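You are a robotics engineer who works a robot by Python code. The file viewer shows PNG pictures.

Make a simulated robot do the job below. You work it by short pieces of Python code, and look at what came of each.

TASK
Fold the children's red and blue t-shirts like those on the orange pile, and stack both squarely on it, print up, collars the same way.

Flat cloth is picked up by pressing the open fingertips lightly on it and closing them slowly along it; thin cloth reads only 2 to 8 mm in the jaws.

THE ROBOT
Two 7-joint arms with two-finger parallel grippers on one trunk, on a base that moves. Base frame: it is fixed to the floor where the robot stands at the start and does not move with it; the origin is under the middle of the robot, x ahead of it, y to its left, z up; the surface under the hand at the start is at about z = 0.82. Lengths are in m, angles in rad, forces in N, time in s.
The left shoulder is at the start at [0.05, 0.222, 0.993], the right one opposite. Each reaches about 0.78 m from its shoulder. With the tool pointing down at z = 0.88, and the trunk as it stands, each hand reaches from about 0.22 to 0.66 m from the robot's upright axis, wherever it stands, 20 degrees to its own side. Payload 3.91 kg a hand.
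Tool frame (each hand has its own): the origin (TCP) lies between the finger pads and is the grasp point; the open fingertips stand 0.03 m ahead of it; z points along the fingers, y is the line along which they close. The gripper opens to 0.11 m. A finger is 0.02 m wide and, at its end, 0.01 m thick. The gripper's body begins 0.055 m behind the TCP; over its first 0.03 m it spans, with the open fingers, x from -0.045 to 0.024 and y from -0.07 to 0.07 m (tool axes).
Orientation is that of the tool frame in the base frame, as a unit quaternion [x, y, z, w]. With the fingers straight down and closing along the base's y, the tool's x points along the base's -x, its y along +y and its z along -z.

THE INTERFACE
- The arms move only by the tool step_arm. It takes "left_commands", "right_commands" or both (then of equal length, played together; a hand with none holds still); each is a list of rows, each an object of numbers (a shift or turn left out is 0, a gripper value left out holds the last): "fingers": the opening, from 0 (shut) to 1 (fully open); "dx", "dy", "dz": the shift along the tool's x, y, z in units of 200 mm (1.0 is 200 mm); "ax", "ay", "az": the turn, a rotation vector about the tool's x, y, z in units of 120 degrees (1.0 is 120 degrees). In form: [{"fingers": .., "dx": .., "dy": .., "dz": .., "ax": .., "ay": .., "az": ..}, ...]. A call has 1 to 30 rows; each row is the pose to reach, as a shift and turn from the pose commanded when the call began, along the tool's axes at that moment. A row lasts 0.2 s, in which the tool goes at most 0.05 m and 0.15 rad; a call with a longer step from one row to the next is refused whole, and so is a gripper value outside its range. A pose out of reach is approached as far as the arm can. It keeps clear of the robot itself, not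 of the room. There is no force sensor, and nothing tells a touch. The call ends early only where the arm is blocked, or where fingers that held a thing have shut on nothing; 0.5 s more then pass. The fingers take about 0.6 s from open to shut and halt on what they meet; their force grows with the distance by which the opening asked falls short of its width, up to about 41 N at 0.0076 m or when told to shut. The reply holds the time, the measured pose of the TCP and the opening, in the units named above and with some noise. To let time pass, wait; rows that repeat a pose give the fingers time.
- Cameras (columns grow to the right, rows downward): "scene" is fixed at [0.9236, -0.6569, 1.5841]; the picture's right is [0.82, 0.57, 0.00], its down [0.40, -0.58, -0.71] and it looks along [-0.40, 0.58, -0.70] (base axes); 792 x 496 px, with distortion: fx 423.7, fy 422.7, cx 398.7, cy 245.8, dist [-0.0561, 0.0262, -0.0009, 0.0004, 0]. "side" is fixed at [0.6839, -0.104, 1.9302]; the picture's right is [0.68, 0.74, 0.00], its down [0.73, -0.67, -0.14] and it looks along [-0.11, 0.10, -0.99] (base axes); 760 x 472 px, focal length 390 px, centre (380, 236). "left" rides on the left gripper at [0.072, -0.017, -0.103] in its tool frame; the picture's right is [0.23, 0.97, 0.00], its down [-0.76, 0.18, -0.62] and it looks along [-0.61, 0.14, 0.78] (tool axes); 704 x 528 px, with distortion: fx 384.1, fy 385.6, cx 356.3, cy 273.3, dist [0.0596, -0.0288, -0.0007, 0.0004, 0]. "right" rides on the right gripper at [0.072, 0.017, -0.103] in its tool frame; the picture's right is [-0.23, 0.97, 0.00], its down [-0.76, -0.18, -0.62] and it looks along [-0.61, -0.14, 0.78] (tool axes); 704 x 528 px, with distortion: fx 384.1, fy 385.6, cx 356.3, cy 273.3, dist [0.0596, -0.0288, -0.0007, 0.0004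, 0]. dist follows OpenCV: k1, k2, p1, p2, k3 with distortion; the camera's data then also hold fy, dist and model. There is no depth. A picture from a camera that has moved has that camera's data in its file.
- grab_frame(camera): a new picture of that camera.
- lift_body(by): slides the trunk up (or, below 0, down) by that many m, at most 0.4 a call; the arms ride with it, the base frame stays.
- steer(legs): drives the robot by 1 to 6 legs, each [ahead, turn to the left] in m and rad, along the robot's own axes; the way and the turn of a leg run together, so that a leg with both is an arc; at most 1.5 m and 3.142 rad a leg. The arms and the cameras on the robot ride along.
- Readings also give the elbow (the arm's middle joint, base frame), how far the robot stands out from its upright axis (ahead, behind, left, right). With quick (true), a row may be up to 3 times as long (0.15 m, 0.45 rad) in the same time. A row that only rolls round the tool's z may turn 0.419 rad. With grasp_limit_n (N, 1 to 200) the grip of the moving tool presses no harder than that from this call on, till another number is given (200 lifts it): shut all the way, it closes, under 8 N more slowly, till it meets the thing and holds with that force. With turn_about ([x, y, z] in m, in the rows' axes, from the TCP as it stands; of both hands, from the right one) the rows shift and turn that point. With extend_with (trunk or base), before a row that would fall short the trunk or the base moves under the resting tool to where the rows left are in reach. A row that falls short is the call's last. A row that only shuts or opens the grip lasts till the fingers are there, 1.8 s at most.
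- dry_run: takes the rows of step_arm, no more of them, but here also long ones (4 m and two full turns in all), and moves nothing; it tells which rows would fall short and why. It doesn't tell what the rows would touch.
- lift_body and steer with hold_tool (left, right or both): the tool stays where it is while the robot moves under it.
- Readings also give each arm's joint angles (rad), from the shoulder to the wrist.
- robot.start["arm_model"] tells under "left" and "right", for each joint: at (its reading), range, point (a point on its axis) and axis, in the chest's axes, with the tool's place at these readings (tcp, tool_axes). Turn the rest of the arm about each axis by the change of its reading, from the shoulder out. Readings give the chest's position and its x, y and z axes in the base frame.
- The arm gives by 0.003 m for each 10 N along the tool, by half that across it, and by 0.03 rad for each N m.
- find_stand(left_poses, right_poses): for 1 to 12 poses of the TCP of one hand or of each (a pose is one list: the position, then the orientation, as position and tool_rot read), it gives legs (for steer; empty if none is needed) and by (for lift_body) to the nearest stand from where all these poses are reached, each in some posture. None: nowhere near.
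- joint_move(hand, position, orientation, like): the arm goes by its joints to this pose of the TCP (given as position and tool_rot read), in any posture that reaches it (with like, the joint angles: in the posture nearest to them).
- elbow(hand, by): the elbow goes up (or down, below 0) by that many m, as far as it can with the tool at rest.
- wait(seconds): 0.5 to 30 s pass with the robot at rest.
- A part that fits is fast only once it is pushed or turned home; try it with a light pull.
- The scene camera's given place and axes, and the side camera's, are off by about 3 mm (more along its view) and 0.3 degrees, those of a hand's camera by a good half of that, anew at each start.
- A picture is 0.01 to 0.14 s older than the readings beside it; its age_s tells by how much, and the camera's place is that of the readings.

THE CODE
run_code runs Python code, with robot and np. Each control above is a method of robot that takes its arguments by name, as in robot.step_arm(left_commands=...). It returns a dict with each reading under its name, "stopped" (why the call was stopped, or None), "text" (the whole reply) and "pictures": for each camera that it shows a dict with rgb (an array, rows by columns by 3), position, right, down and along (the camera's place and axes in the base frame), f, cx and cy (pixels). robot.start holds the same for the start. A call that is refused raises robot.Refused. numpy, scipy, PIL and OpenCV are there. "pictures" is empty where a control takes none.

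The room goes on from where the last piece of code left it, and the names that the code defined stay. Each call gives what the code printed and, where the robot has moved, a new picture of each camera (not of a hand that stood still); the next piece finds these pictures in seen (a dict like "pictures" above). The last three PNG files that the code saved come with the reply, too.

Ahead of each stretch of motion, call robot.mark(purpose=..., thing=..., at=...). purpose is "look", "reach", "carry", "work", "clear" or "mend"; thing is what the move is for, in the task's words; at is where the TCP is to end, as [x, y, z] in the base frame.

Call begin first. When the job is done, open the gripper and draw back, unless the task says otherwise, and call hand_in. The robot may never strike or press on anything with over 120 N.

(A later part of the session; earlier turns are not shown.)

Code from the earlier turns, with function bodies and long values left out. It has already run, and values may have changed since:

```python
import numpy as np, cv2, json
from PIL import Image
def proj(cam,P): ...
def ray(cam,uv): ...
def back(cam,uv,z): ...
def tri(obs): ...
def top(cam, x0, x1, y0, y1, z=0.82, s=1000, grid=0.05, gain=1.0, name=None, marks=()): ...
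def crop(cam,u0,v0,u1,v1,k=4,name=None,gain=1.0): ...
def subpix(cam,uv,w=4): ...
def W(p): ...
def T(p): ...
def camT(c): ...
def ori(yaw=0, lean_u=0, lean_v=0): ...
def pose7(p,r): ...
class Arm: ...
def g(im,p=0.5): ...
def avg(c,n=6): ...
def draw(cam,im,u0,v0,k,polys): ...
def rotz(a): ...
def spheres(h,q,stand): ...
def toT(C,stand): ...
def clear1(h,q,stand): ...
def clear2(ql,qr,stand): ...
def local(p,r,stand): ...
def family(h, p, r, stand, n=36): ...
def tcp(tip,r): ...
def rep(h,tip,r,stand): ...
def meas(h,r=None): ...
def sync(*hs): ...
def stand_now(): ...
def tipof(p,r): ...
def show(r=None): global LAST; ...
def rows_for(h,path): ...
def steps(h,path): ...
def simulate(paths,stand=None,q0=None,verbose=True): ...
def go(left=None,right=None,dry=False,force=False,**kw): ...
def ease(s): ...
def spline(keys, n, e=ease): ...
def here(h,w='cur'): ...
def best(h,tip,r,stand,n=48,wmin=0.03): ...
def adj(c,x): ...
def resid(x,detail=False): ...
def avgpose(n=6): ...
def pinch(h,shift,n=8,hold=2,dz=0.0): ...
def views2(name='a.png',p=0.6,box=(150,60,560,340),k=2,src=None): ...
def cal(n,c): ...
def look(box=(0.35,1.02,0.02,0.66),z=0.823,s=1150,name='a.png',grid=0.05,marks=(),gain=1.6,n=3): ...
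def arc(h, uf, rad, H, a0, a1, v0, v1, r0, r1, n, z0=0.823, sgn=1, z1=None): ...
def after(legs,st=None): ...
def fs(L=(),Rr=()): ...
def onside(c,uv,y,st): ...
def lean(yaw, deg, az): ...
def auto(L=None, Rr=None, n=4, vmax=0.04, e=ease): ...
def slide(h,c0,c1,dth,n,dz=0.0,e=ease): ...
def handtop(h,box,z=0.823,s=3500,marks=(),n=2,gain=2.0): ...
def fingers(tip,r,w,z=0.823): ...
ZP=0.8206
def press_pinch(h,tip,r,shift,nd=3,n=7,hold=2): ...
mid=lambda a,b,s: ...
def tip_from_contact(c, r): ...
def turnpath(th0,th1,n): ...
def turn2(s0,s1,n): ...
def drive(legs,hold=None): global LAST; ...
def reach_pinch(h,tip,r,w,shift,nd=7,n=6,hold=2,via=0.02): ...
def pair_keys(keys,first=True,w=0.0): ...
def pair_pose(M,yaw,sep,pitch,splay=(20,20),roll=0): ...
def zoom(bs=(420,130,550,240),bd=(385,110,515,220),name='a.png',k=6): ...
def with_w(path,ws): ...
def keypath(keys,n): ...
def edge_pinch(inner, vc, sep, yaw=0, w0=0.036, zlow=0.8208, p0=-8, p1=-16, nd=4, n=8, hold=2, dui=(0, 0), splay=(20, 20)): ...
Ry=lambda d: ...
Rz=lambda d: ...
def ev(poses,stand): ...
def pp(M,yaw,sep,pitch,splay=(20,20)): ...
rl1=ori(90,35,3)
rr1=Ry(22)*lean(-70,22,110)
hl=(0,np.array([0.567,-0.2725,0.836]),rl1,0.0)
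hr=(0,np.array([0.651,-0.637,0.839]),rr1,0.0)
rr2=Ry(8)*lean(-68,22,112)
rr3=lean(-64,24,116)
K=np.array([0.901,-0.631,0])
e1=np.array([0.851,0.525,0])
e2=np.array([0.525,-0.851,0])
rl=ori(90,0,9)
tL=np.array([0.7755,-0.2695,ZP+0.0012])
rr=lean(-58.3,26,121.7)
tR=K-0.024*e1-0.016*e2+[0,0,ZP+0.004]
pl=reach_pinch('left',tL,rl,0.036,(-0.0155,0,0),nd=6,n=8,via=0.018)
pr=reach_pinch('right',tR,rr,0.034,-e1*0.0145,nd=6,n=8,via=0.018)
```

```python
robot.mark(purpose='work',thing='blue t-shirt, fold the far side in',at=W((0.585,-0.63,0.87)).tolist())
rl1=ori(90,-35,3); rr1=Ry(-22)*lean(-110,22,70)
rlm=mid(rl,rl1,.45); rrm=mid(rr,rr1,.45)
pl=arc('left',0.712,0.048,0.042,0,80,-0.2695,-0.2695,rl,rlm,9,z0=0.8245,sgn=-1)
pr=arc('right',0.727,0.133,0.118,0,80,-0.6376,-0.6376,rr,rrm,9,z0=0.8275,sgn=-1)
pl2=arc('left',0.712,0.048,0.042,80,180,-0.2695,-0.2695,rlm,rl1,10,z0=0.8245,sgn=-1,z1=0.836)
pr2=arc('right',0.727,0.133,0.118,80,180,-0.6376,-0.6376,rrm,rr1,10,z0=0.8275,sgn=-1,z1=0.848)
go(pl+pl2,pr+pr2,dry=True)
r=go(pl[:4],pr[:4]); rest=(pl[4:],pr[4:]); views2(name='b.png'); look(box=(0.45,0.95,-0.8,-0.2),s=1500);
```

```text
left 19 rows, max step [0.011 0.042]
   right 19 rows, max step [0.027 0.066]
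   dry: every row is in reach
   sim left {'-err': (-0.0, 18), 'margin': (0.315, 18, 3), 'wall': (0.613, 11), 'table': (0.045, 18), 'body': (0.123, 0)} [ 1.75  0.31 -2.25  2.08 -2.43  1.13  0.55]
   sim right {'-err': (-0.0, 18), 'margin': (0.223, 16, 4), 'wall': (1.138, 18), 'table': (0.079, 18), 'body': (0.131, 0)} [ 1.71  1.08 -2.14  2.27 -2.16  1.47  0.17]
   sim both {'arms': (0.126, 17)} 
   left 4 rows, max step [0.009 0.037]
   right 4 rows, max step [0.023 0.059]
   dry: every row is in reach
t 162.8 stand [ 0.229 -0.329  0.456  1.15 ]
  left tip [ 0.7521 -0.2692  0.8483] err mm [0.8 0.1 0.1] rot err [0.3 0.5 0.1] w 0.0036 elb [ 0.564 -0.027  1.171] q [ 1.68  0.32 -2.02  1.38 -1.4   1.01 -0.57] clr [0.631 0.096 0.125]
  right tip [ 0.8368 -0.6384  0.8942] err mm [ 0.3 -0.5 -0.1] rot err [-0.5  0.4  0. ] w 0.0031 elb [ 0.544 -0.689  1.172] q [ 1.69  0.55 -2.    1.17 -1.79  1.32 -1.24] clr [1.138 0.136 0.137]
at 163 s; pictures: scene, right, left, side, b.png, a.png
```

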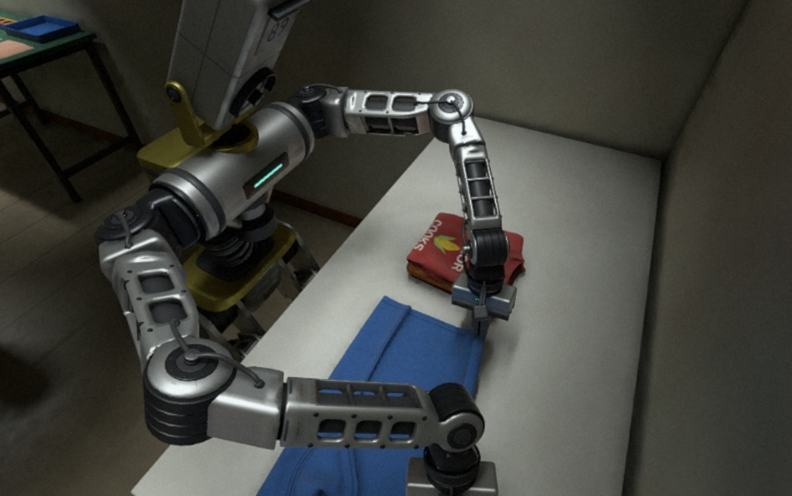

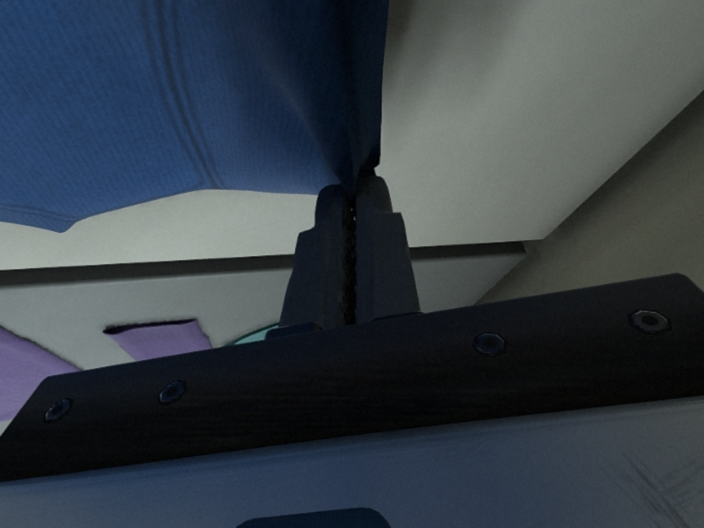

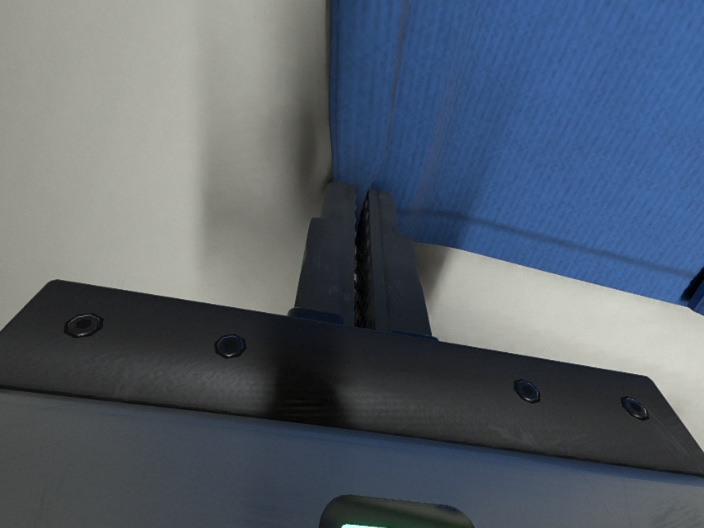

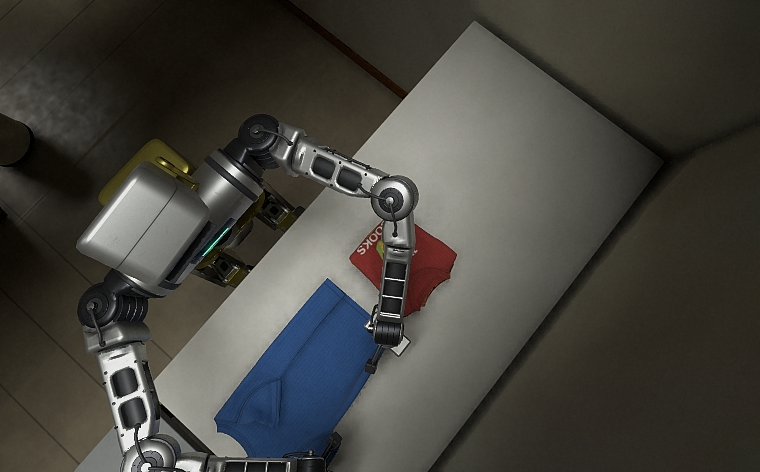

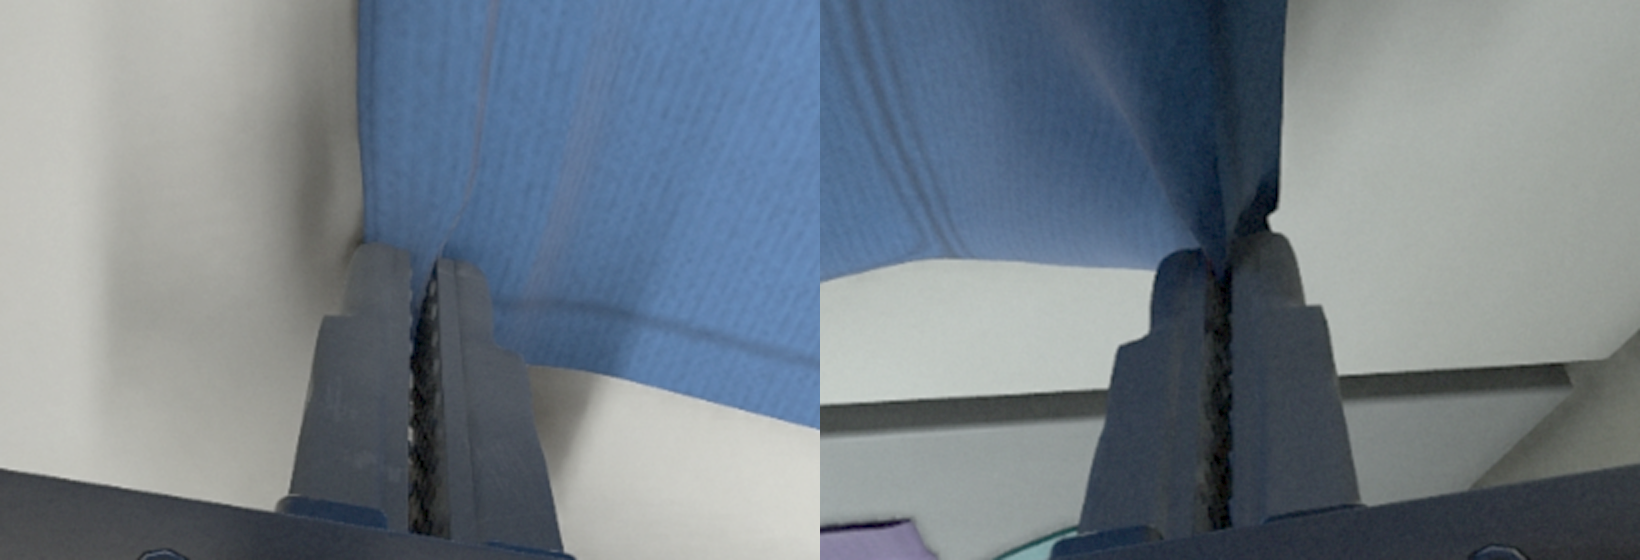

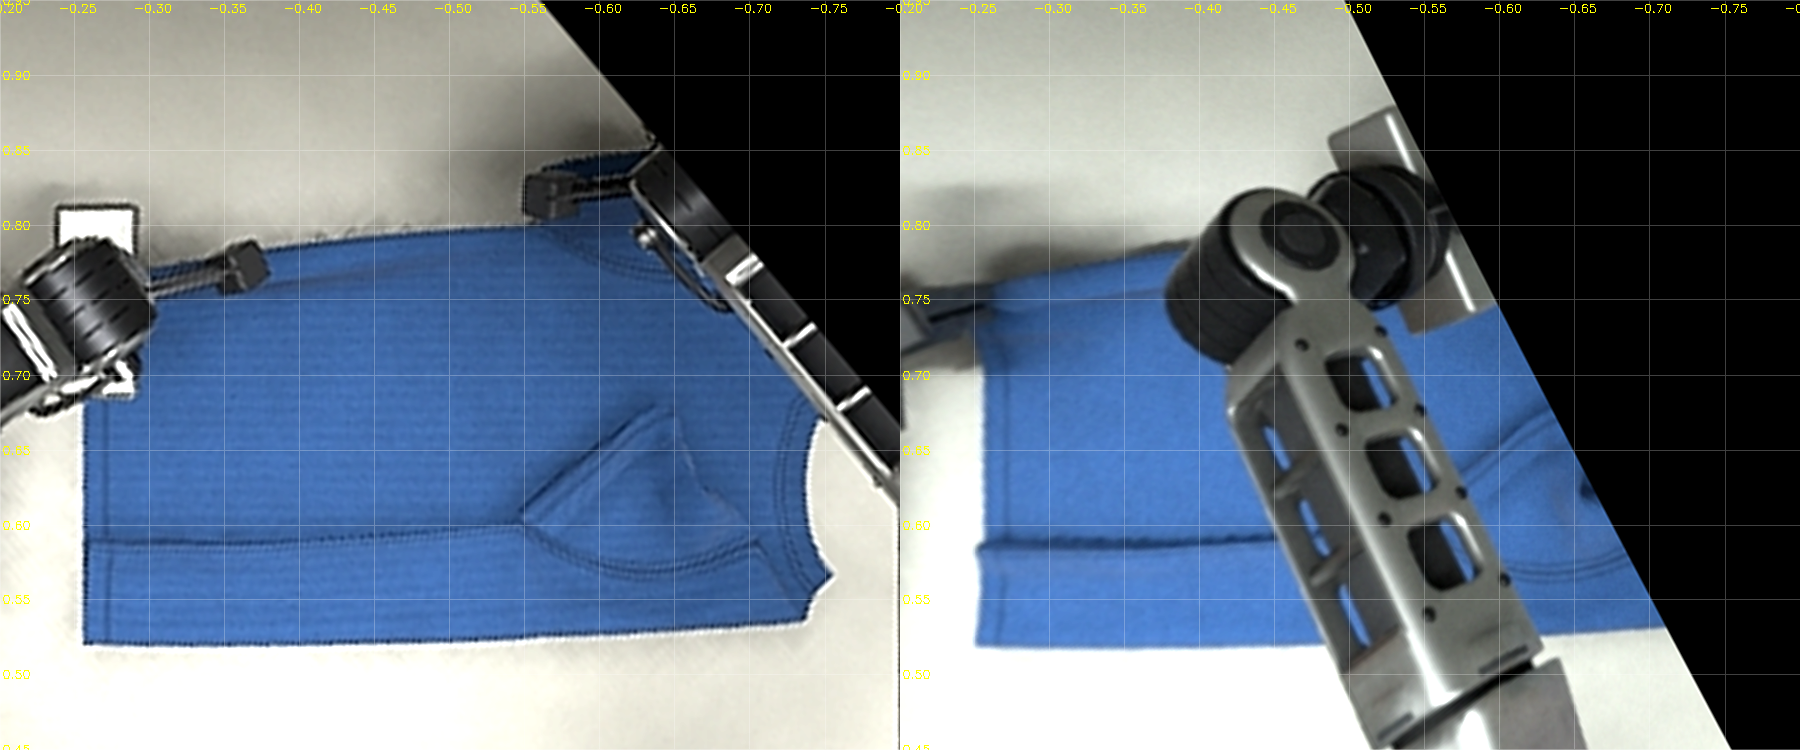

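```python
pl2=arc('left',0.712,0.048,0.042,80,180,-0.2695,-0.2695,rlm,rl1,10,z0=0.8245,sgn=-1,z1=0.836)
pr2=arc('right',0.727,0.133,0.118,80,180,-0.6376,-0.6376,rrm,rr1,10,z0=0.8275,sgn=-1,z1=0.848)
pr2=[(p+np.array([0.010*(i+1)/10,0,0]),r_,w) for i,(p,r_,w) in enumerate(pr2)]
r=go(rest[0]+pl2,rest[1]+pr2); views2(box=(50,0,650,340),k=1.4,name='b.png'); look(box=(0.45,0.85,-0.8,-0.2),s=1500);
```

```text
left 15 rows, max step [0.011 0.042]
   right 15 rows, max step [0.026 0.066]
   dry: every row is in reach
t 166.4 stand [ 0.229 -0.329  0.456  1.15 ]
  left tip [ 0.6634 -0.2699  0.837 ] err mm [-0.5 -0.4  1.1] rot err [ 0.4  0.2 -0.3] w 0.0034 elb [ 0.563 -0.03   1.191] q [ 1.76  0.3  -2.26  2.09 -2.42  1.12  0.55] clr [0.634 0.046 0.125]
  right tip [ 0.6035 -0.6373  0.8499] err mm [-0.3  0.5  1.9] rot err [-0.4  0.4  0. ] w 0.0029 elb [ 0.445 -0.801  1.162] q [ 1.71  1.05 -2.13  2.24 -2.14  1.47  0.15] clr [1.138 0.081 0.156]
at 167 s; pictures: scene, right, left, side, b.png, a.png
```

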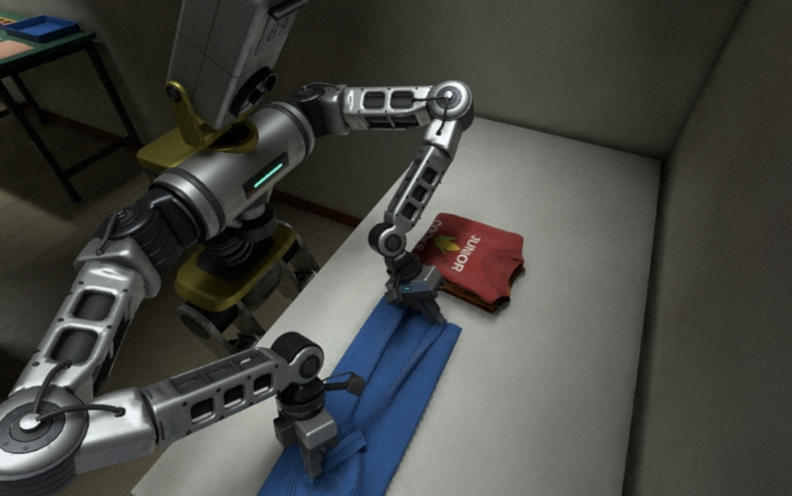

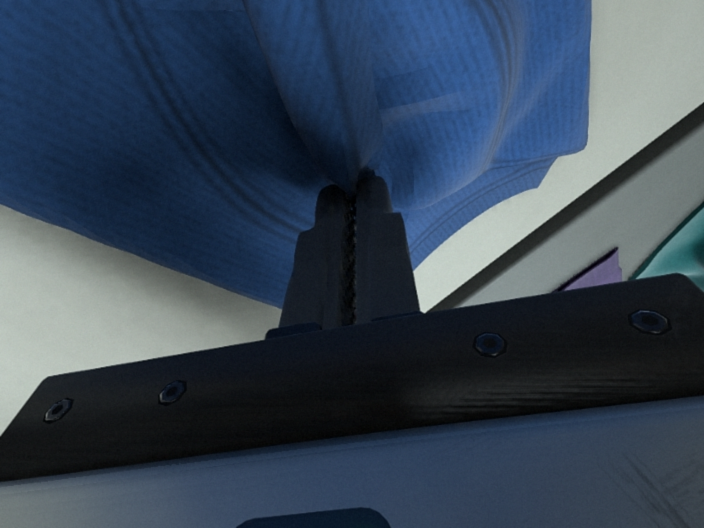

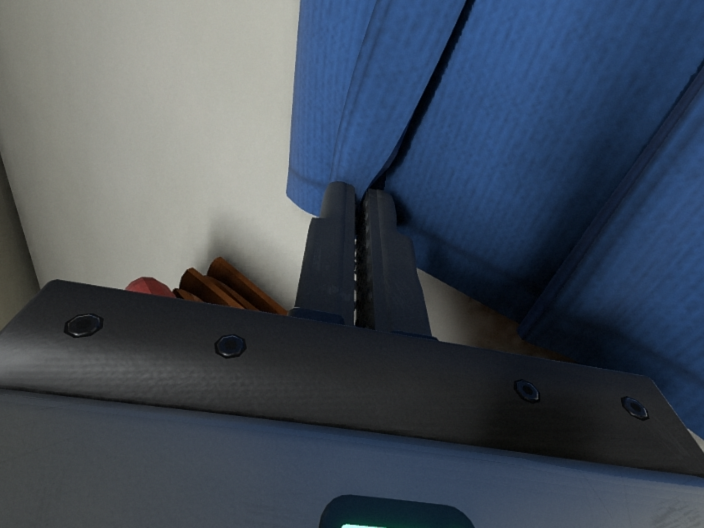

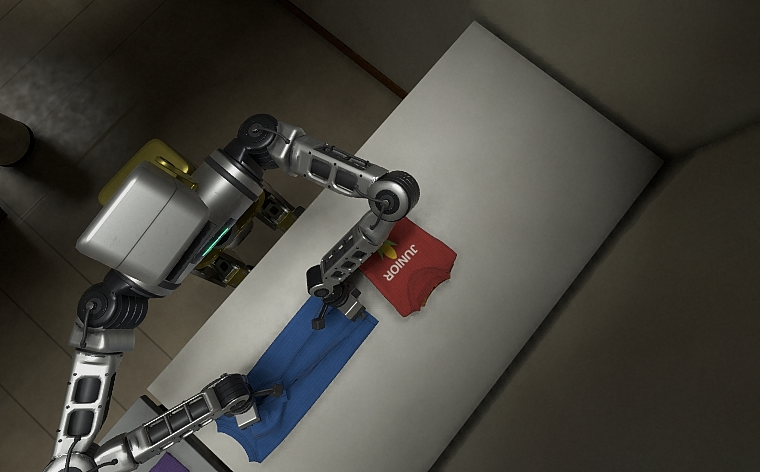

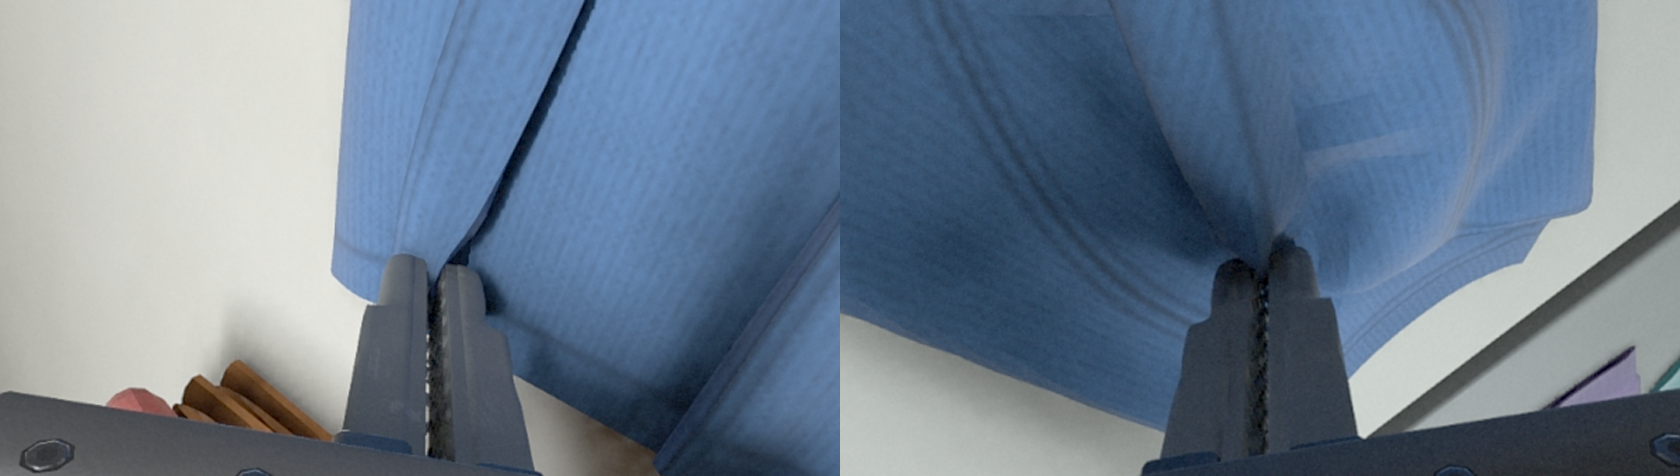

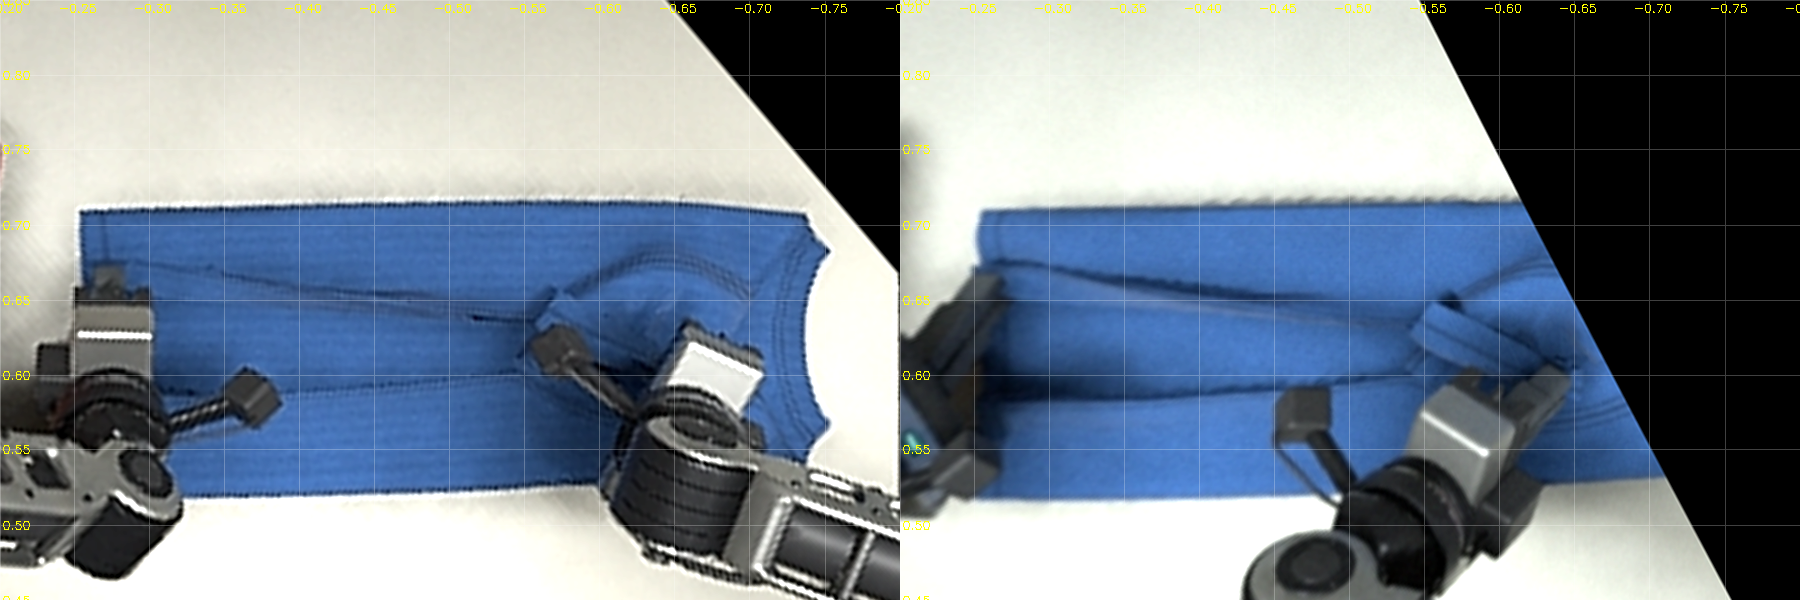

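```python
robot.mark(purpose='clear',thing='blue t-shirt, far side',at=W((0.57,-0.62,0.90)).tolist())
hl=here('left'); hr=here('right')
rr2=Ry(-4)*lean(-112,18,68); rr3=lean(-100,12,70)
pl=spline([hl,(0.2,hl[1]+[-0.003,0,0.003],ori(90,-32,3),0.014),(0.72,(0.620,-0.2695,0.838),ori(90,-10,3),0.018),(1,(0.614,-0.278,0.868),ori(100,-2,2),0.018)],9,e=lambda s:s)
pr=spline([hr,(0.2,hr[1]+[-0.002,0.001,-0.001],rr1,0.014),(0.72,(0.563,-0.617,0.841),rr2,0.018),(1,(0.558,-0.62,0.872),rr3,0.018)],9,e=lambda s:s)
simulate({'left':pl,'right':pr}); r=go(pl,pr); views2(box=(50,0,650,340),k=1.4,name='b.png'); look(box=(0.45,0.85,-0.8,-0.2),s=1500);
```

```text
sim left {'-err': (-0.0, 8), 'margin': (0.315, 0, 3), 'wall': (0.622, 6), 'table': (0.05, 0), 'body': (0.125, 0)} [ 1.86  0.35 -2.1   1.9  -1.47  1.04  0.06]
   sim right {'-err': (-0.0, 8), 'margin': (0.272, 0, 4), 'wall': (1.138, 0), 'table': (0.079, 0), 'body': (0.155, 5)} [ 1.79  1.12 -2.06  2.2  -1.7   1.49 -0.31]
   sim both {'arms': (0.116, 6)} 
   left 9 rows, max step [0.017 0.09 ]
   right 9 rows, max step [0.018 0.097]
   dry: every row is in reach
t 169.1 stand [ 0.229 -0.329  0.456  1.151]
  left tip [ 0.6136 -0.2777  0.8693] err mm [-0.1  0.1  1.3] rot err [0.3 0.4 0.1] w 0.0179 elb [ 0.554 -0.019  1.219] q [ 1.85  0.35 -2.09  1.9  -1.46  1.06  0.06] clr [0.623 0.123 0.127]
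  right tip [ 0.5574 -0.6193  0.874 ] err mm [-0.4  0.8  2. ] rot err [-0.1  0.3  0. ] w 0.0168 elb [ 0.428 -0.809  1.174] q [ 1.79  1.12 -2.06  2.2  -1.69  1.49 -0.31] clr [1.138 0.127 0.158]
at 169 s; pictures: scene, right, left, side, b.png, a.png
```

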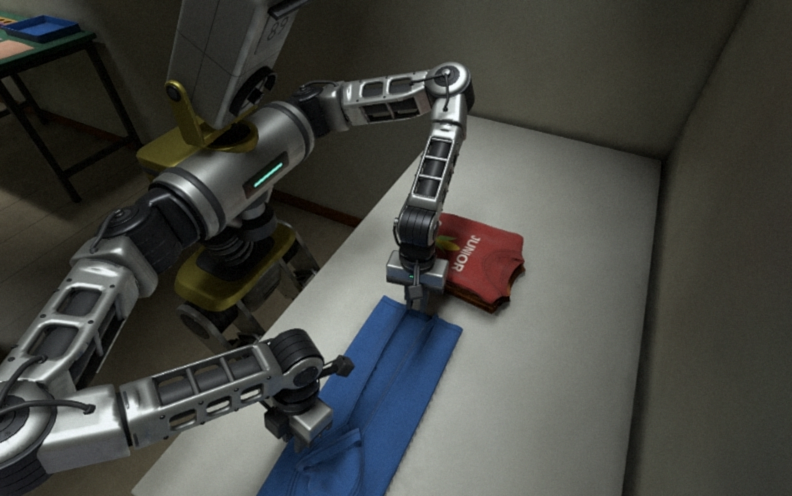

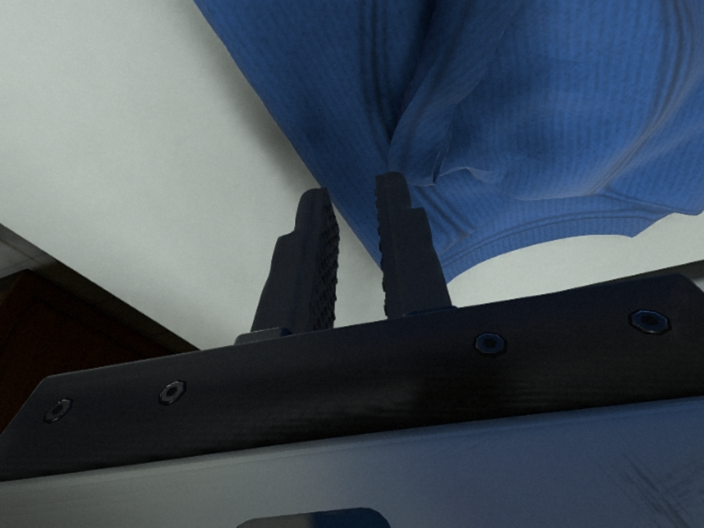

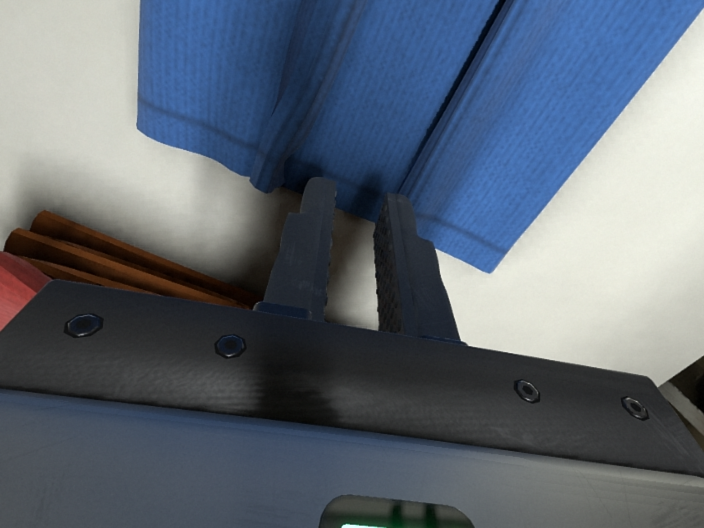

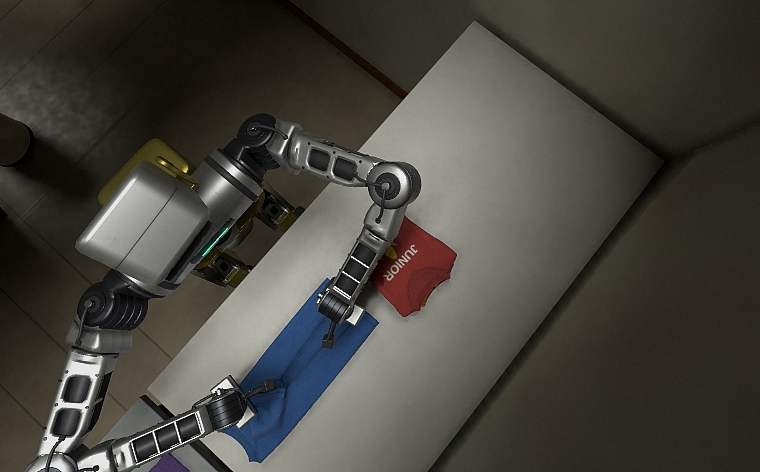

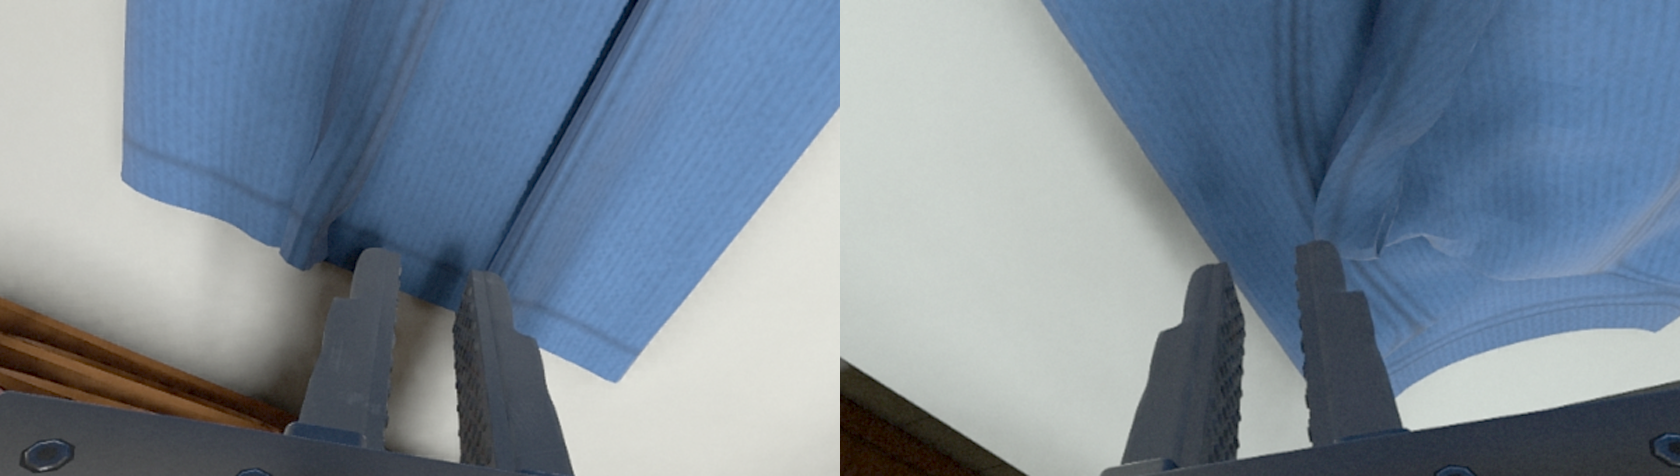

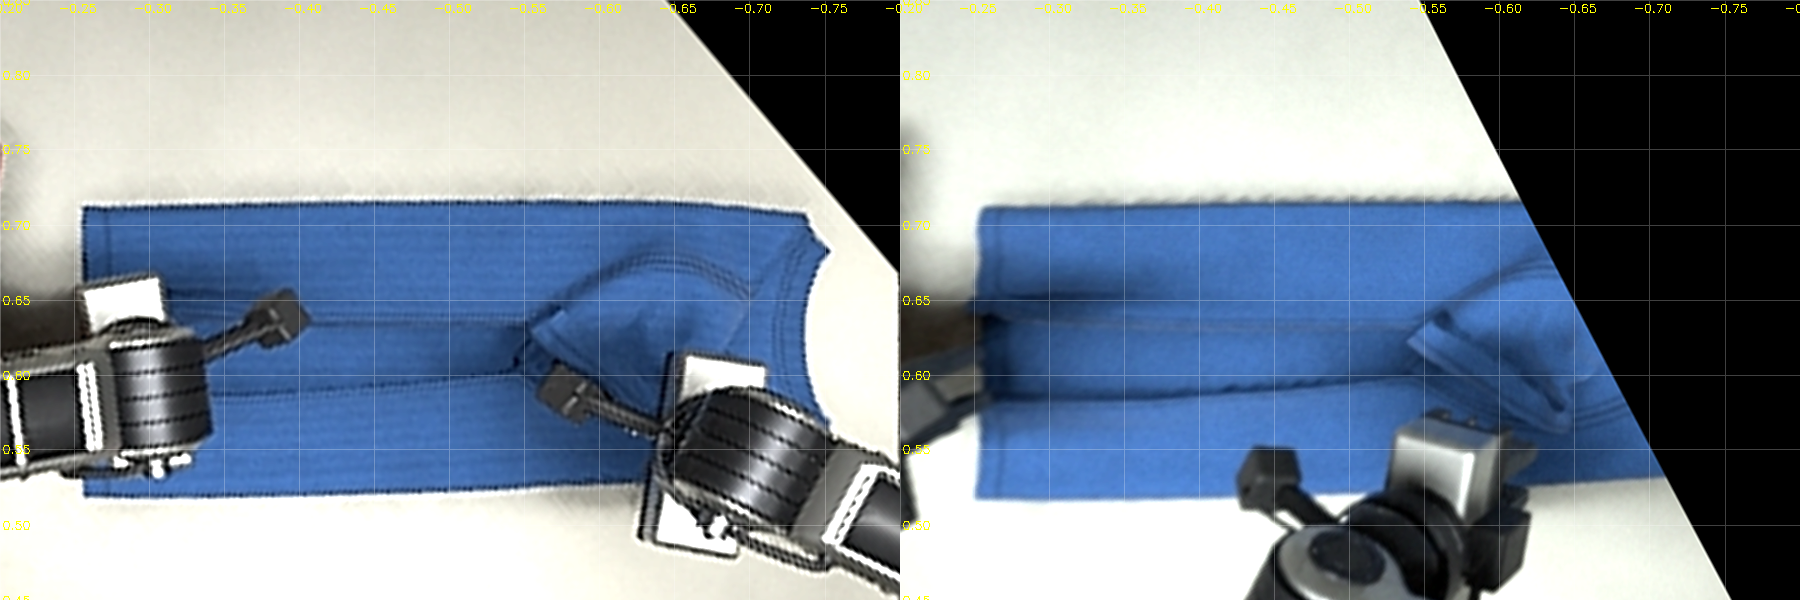

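```python
cL=np.array([0.613,-0.338,0.8196]); cR=np.array([0.621,-0.697,0.8188])
rl=ori(140,0,0); rr=lean(-90,16,90)
tL=cL.copy(); tR=tip_from_contact(cR,rr)
C0=np.array([0.617,-0.5175,0]); C1=np.array([0.5575,-0.365,0]); DTH=-90.8
def turn_rows(s0,s1,n,e=ease):
    out={'left':[],'right':[]}
    for i in range(1,n+1):
        s=s0+(s1-s0)*e(i/n); Q=Rz(DTH*s); C=C0+(C1-C0)*np.array([s,s**2.2,0])
        for h,t,r_ in(('left',tL,rl),('right',tR,rr)):
            out[h].append((tcp(C+Q.apply(t-C0),Q*r_),Q*r_,None))
    return out['left'],out['right']
pl,pr=auto([here('left'),(0.7,tL+[0,0,0.022],ori(130),0.018),(1,tL,rl,0.018)],[here('right'),(0.7,tR+[-0.002,0.004,0.035],rr,0.018),(1,tR,rr,0.018)],n=7)
ql,qr=turn_rows(0,1,20)
print(tipof(*ql[-1][:2]),tipof(*qr[-1][:2]))
go(pl+ql,pr+qr,dry=True)
Image.fromarray(np.hstack([handtop('left',(0.54,0.70,-0.40,-0.22),s=4000,gain=1.4,marks=fingers(tL,rl,0.018)),handtop('right',(0.54,0.70,-0.78,-0.58),s=4000,gain=2.0,marks=fingers(tR,rr,0.018))])).save('b.png')
```

```text
[ 0.73703835 -0.3635066   0.8196    ] [ 0.36834997 -0.36635919  0.82155637]
   left 27 rows, max step [0.018 0.134]
   right 27 rows, max step [0.03  0.099]
   dry: every row is in reach
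   sim left {'-err': (-0.0, 26), 'margin': (0.304, 22, 2), 'wall': (0.637, 0), 'table': (0.074, 26), 'body': (0.1, 22)} [ 1.53 -0.07 -1.97  0.96 -1.37  1.23 -1.29]
   sim right {'-err': (-0.007, 20), 'margin': (0.03, 22, 4), 'wall': (0.948, 26), 'table': (0.07, 20), 'body': (0.068, 26)} [ 1.28  0.32 -1.87  2.35 -1.79  1.36  2.07]
   sim both {'arms': (0.121, 0)}
at 169 s; pictures: scene, side, b.png
```

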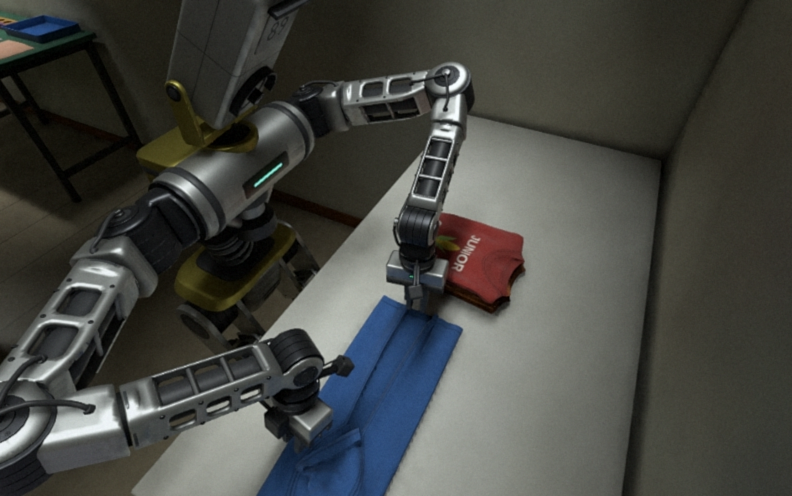

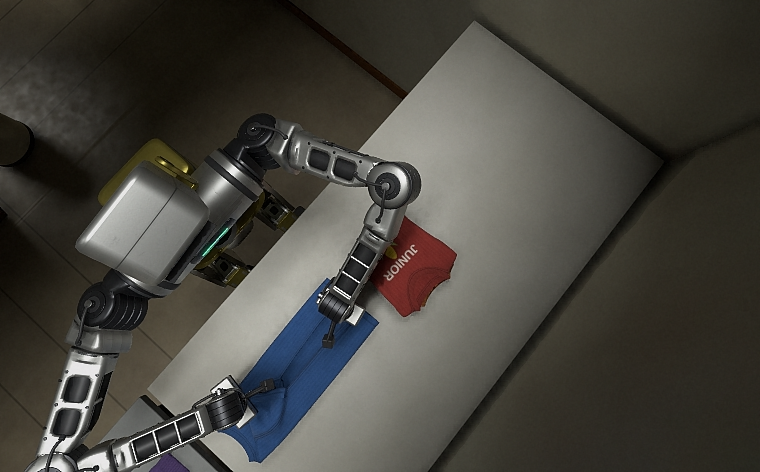

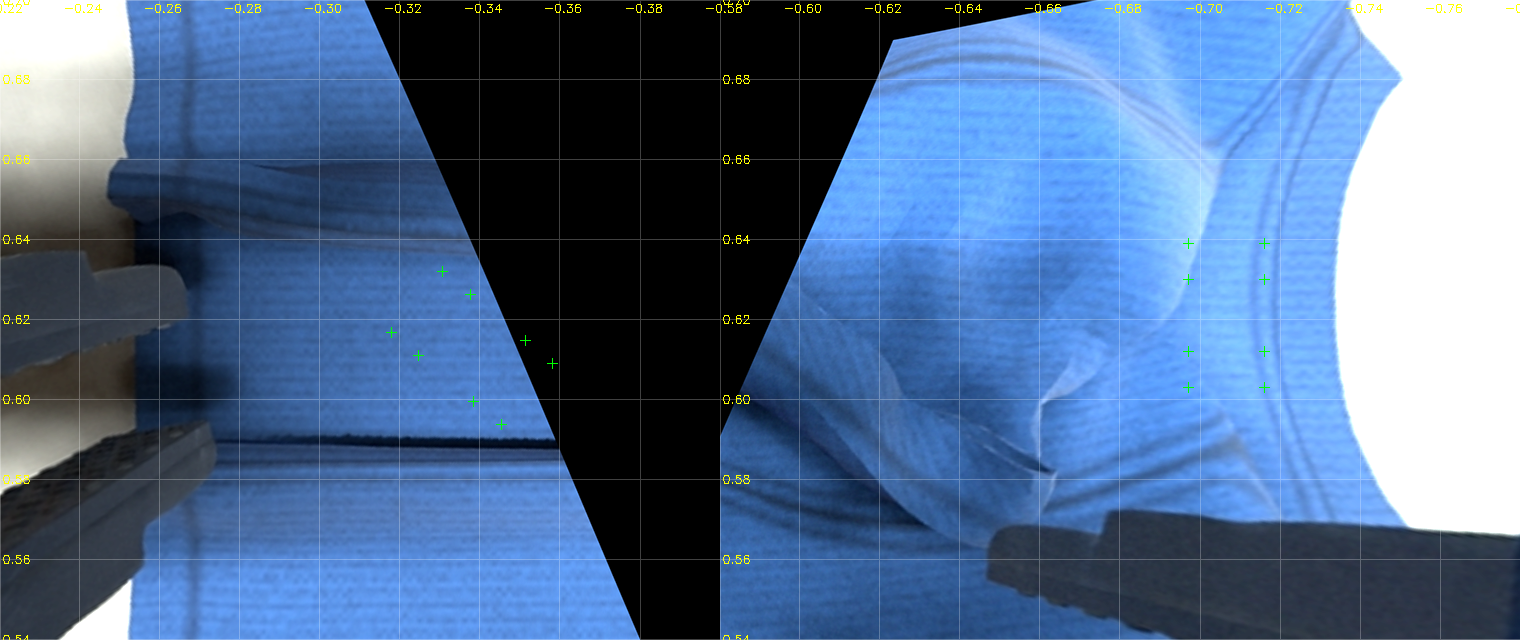

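```python
cL=np.array([0.612,-0.338,0.8196]); cR=np.array([0.618,-0.700,0.8188])
rl=ori(140,0,0); rr=lean(-90,28,90)
tL=cL.copy(); tR=tip_from_contact(cR,rr)
C0=np.array([0.617,-0.519,0]); C1=np.array([0.556,-0.365,0]); DTH=-90.8
def turn_rows(s0,s1,n,e=ease):
    out={'left':[],'right':[]}
    for i in range(1,n+1):
        s=s0+(s1-s0)*e(i/n); Q=Rz(DTH*s); C=C0+(C1-C0)*np.array([s**2.6,s**2.0,0])
        for h,t,r_ in(('left',tL,rl),('right',tR,rr)):
            out[h].append((tcp(C+Q.apply(t-C0),Q*r_),Q*r_,None))
    return out['left'],out['right']
pl,pr=auto([here('left'),(0.7,tL+[0,0,0.022],ori(130),0.018),(1,tL,rl,0.018)],[here('right'),(0.7,tR+[-0.002,0.0,0.035],rr,0.018),(1,tR,rr,0.018)],n=7)
ql,qr=turn_rows(0,1,20)
print(tipof(*ql[-1][:2]),tipof(*qr[-1][:2]))
go(pl+ql,pr+qr,dry=True)
for s in np.linspace(0,1,11):
    C=C0+(C1-C0)*np.array([s**2.6,s**2.0,0]); Q=Rz(DTH*s)
    print(round(s,1),[(C+Q.apply(np.array([*c,0])-C0))[:2].round(3).tolist() for c in((0.519,-0.253),(0.712,-0.253),(0.707,-0.737),(0.68,-0.752))])
```

```text
[ 0.73705217 -0.36252764  0.8196    ] [ 0.36617507 -0.36334947  0.82349472]
   left 27 rows, max step [0.018 0.134]
   right 27 rows, max step [0.03  0.099]
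   dry: every row is in reach
   sim left {'-err': (-0.0, 26), 'margin': (0.286, 21, 2), 'wall': (0.637, 0), 'table': (0.074, 26), 'body': (0.099, 21)} [ 1.54 -0.07 -1.97  0.96 -1.37  1.23 -1.29]
   sim right {'-err': (-0.0, 26), 'margin': (0.218, 21, 4), 'wall': (0.945, 26), 'table': (0.06, 6), 'body': (0.11, 26)} [ 1.31  0.36 -1.88  2.22 -1.54  1.25  1.84]
   sim both {'arms': (0.121, 0)} 
0.0 [[0.519, -0.253], [0.712, -0.253], [0.707, -0.737], [0.68, -0.752]]
0.1 [[0.562, -0.239], [0.753, -0.27], [0.671, -0.747], [0.642, -0.757]]
0.2 [[0.606, -0.23], [0.789, -0.29], [0.634, -0.748], [0.603, -0.754]]
0.3 [[0.649, -0.224], [0.821, -0.312], [0.595, -0.74], [0.564, -0.741]]
0.4 [[0.69, -0.222], [0.845, -0.336], [0.555, -0.723], [0.524, -0.719]]
0.5 [[0.728, -0.224], [0.863, -0.361], [0.515, -0.698], [0.485, -0.689]]
0.6 [[0.76, -0.229], [0.873, -0.386], [0.476, -0.663], [0.448, -0.65]]
0.7 [[0.787, -0.237], [0.873, -0.41], [0.438, -0.621], [0.412, -0.604]]
0.8 [[0.807, -0.248], [0.865, -0.432], [0.402, -0.571], [0.379, -0.55]]
0.9 [[0.82, -0.259], [0.848, -0.45], [0.368, -0.515], [0.349, -0.49]]
1.0 [[0.823, -0.271], [0.821, -0.464], [0.337, -0.452], [0.322, -0.425]]
at 169 s; pictures: scene, side
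```

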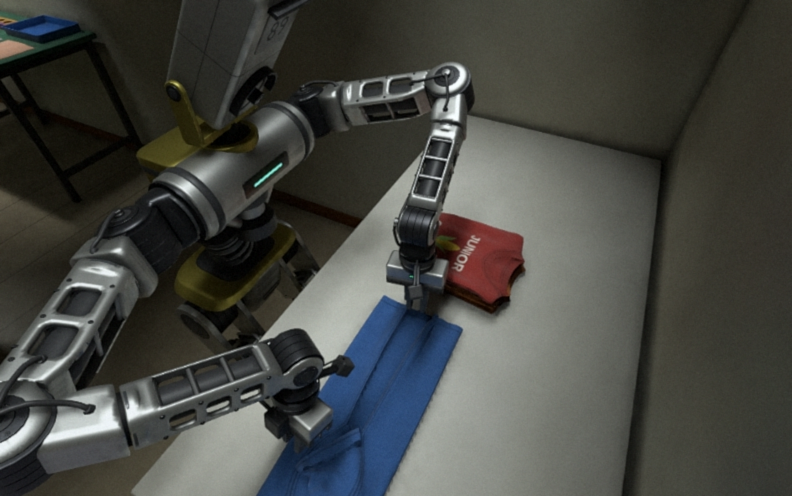

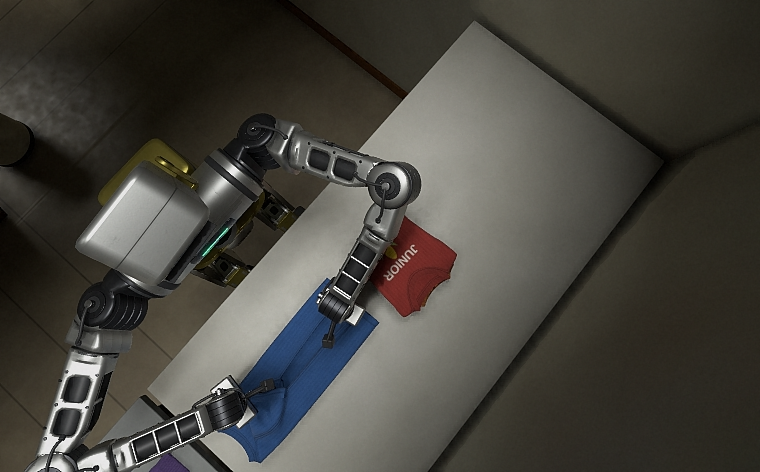

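```python
robot.mark(purpose='reach',thing='blue t-shirt strip, near hem and collar',at=W(tcp(tR,rr)).tolist())
r=go(pl,pr); views2(name='b.png');
```

```text
left 7 rows, max step [0.018 0.134]
   right 7 rows, max step [0.029 0.086]
   dry: every row is in reach
t 171.0 stand [ 0.229 -0.329  0.45   1.15 ]
  left tip [ 0.6122 -0.3381  0.8222] err mm [ 0.4 -0.3  2.6] rot err [ 0.3  0.2 -0.1] w 0.0179 elb [ 0.572 -0.096  1.192] q [ 1.75  0.08 -2.14  1.67 -1.42  1.02  0.78] clr [0.694 0.076 0.112]
  right tip [ 0.6171 -0.7086  0.8265] err mm [-0.7  0.3  2.9] rot err [-0.2  0.5  0. ] w 0.0168 elb [ 0.453 -0.794  1.161] q [ 1.7   1.02 -2.2   1.93 -1.97  1.48 -0.56] clr [1.138 0.063 0.155]
at 171 s; pictures: scene, right, left, side, b.png
```

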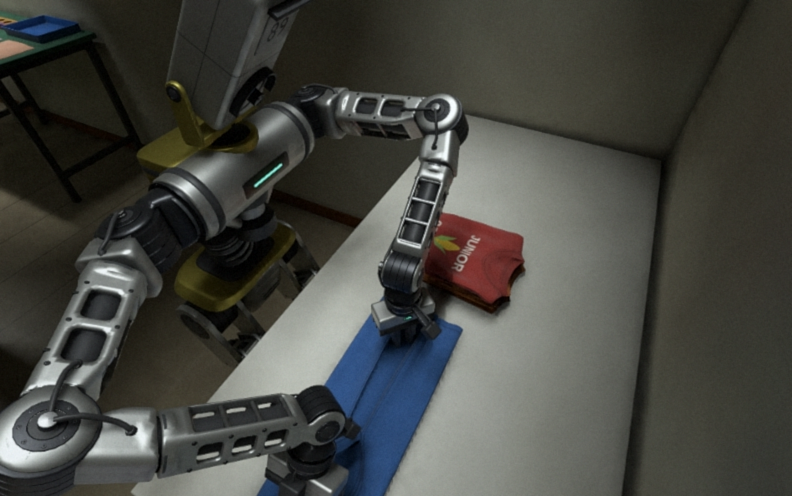

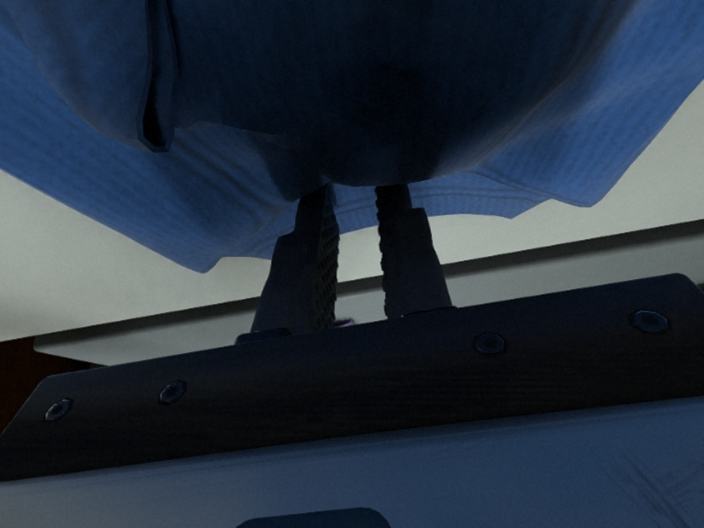

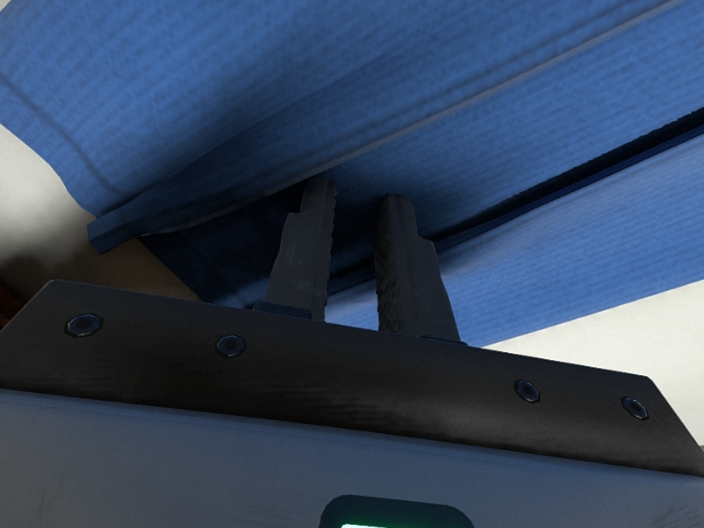

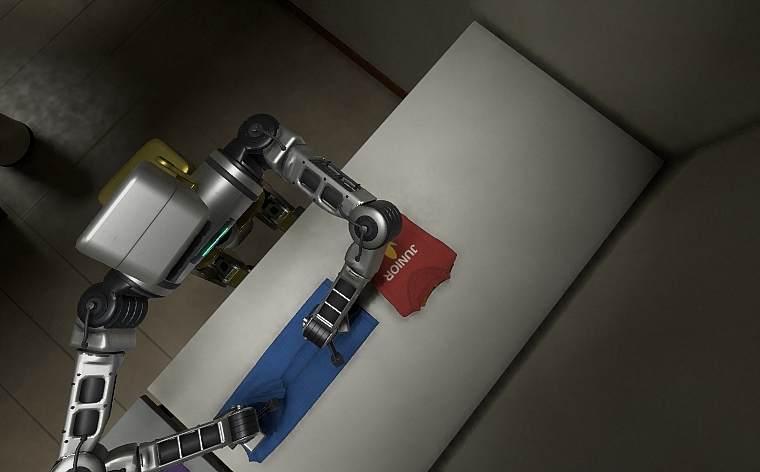

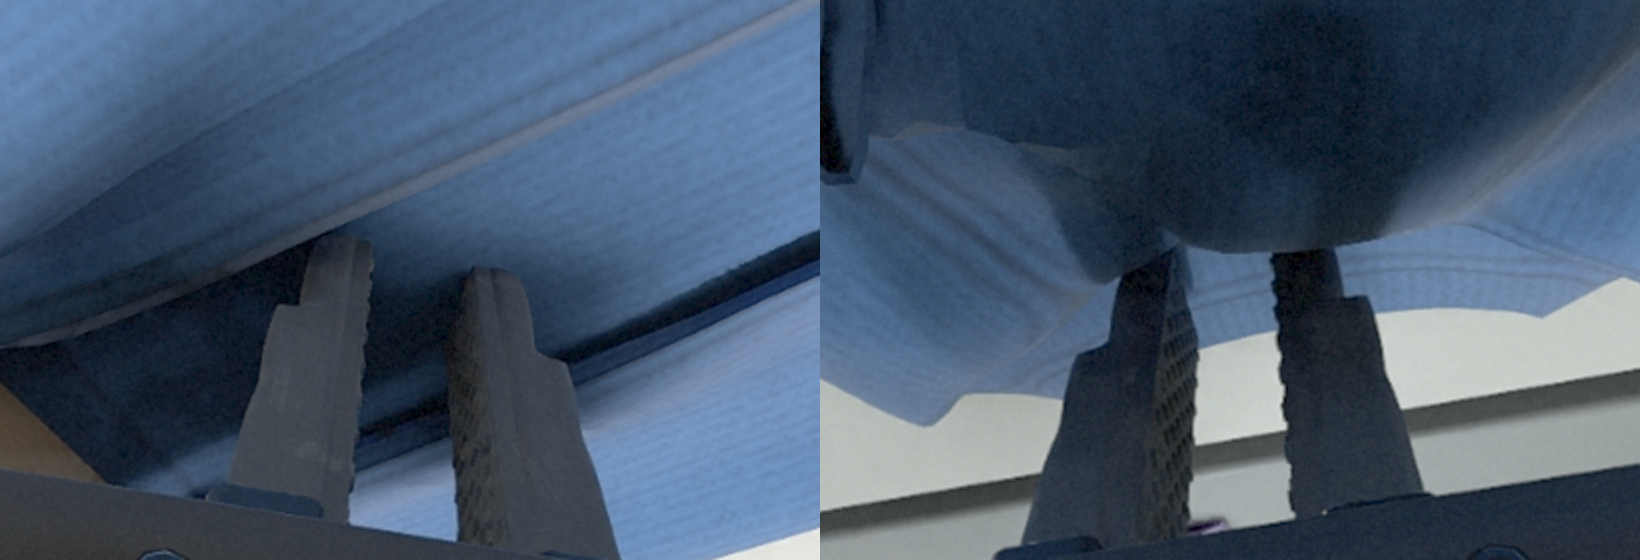

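```python
robot.mark(purpose='work',thing='blue t-shirt, turn the strip collar toward me',at=W(qr[-1][0]).tolist())
r=go(ql[:10],qr[:10]); look(box=(0.33,0.92,-0.8,-0.15),s=1350);
```

```text
left 10 rows, max step [0.014 0.099]
   right 10 rows, max step [0.026 0.099]
   dry: every row is in reach
t 173.6 stand [ 0.229 -0.329  0.456  1.15 ]
  left tip [ 0.7318 -0.3502  0.822 ] err mm [-0.4 -0.4  2.4] rot err [0.2 0.2 0.4] w 0.0179 elb [ 0.575 -0.132  1.143] q [ 1.58 -0.03 -2.01  1.04 -1.33  1.2  -0.47] clr [0.694 0.075 0.105]
  right tip [ 0.4719 -0.6141  0.827 ] err mm [-0.5  0.6  3.4] rot err [-0.3  0.2  0.1] w 0.0168 elb [ 0.462 -0.789  1.142] q [ 1.58  0.98 -2.1   2.22 -1.66  1.59  0.48] clr [1.138 0.063 0.154]
at 174 s; pictures: scene, right, left, side, a.png
```

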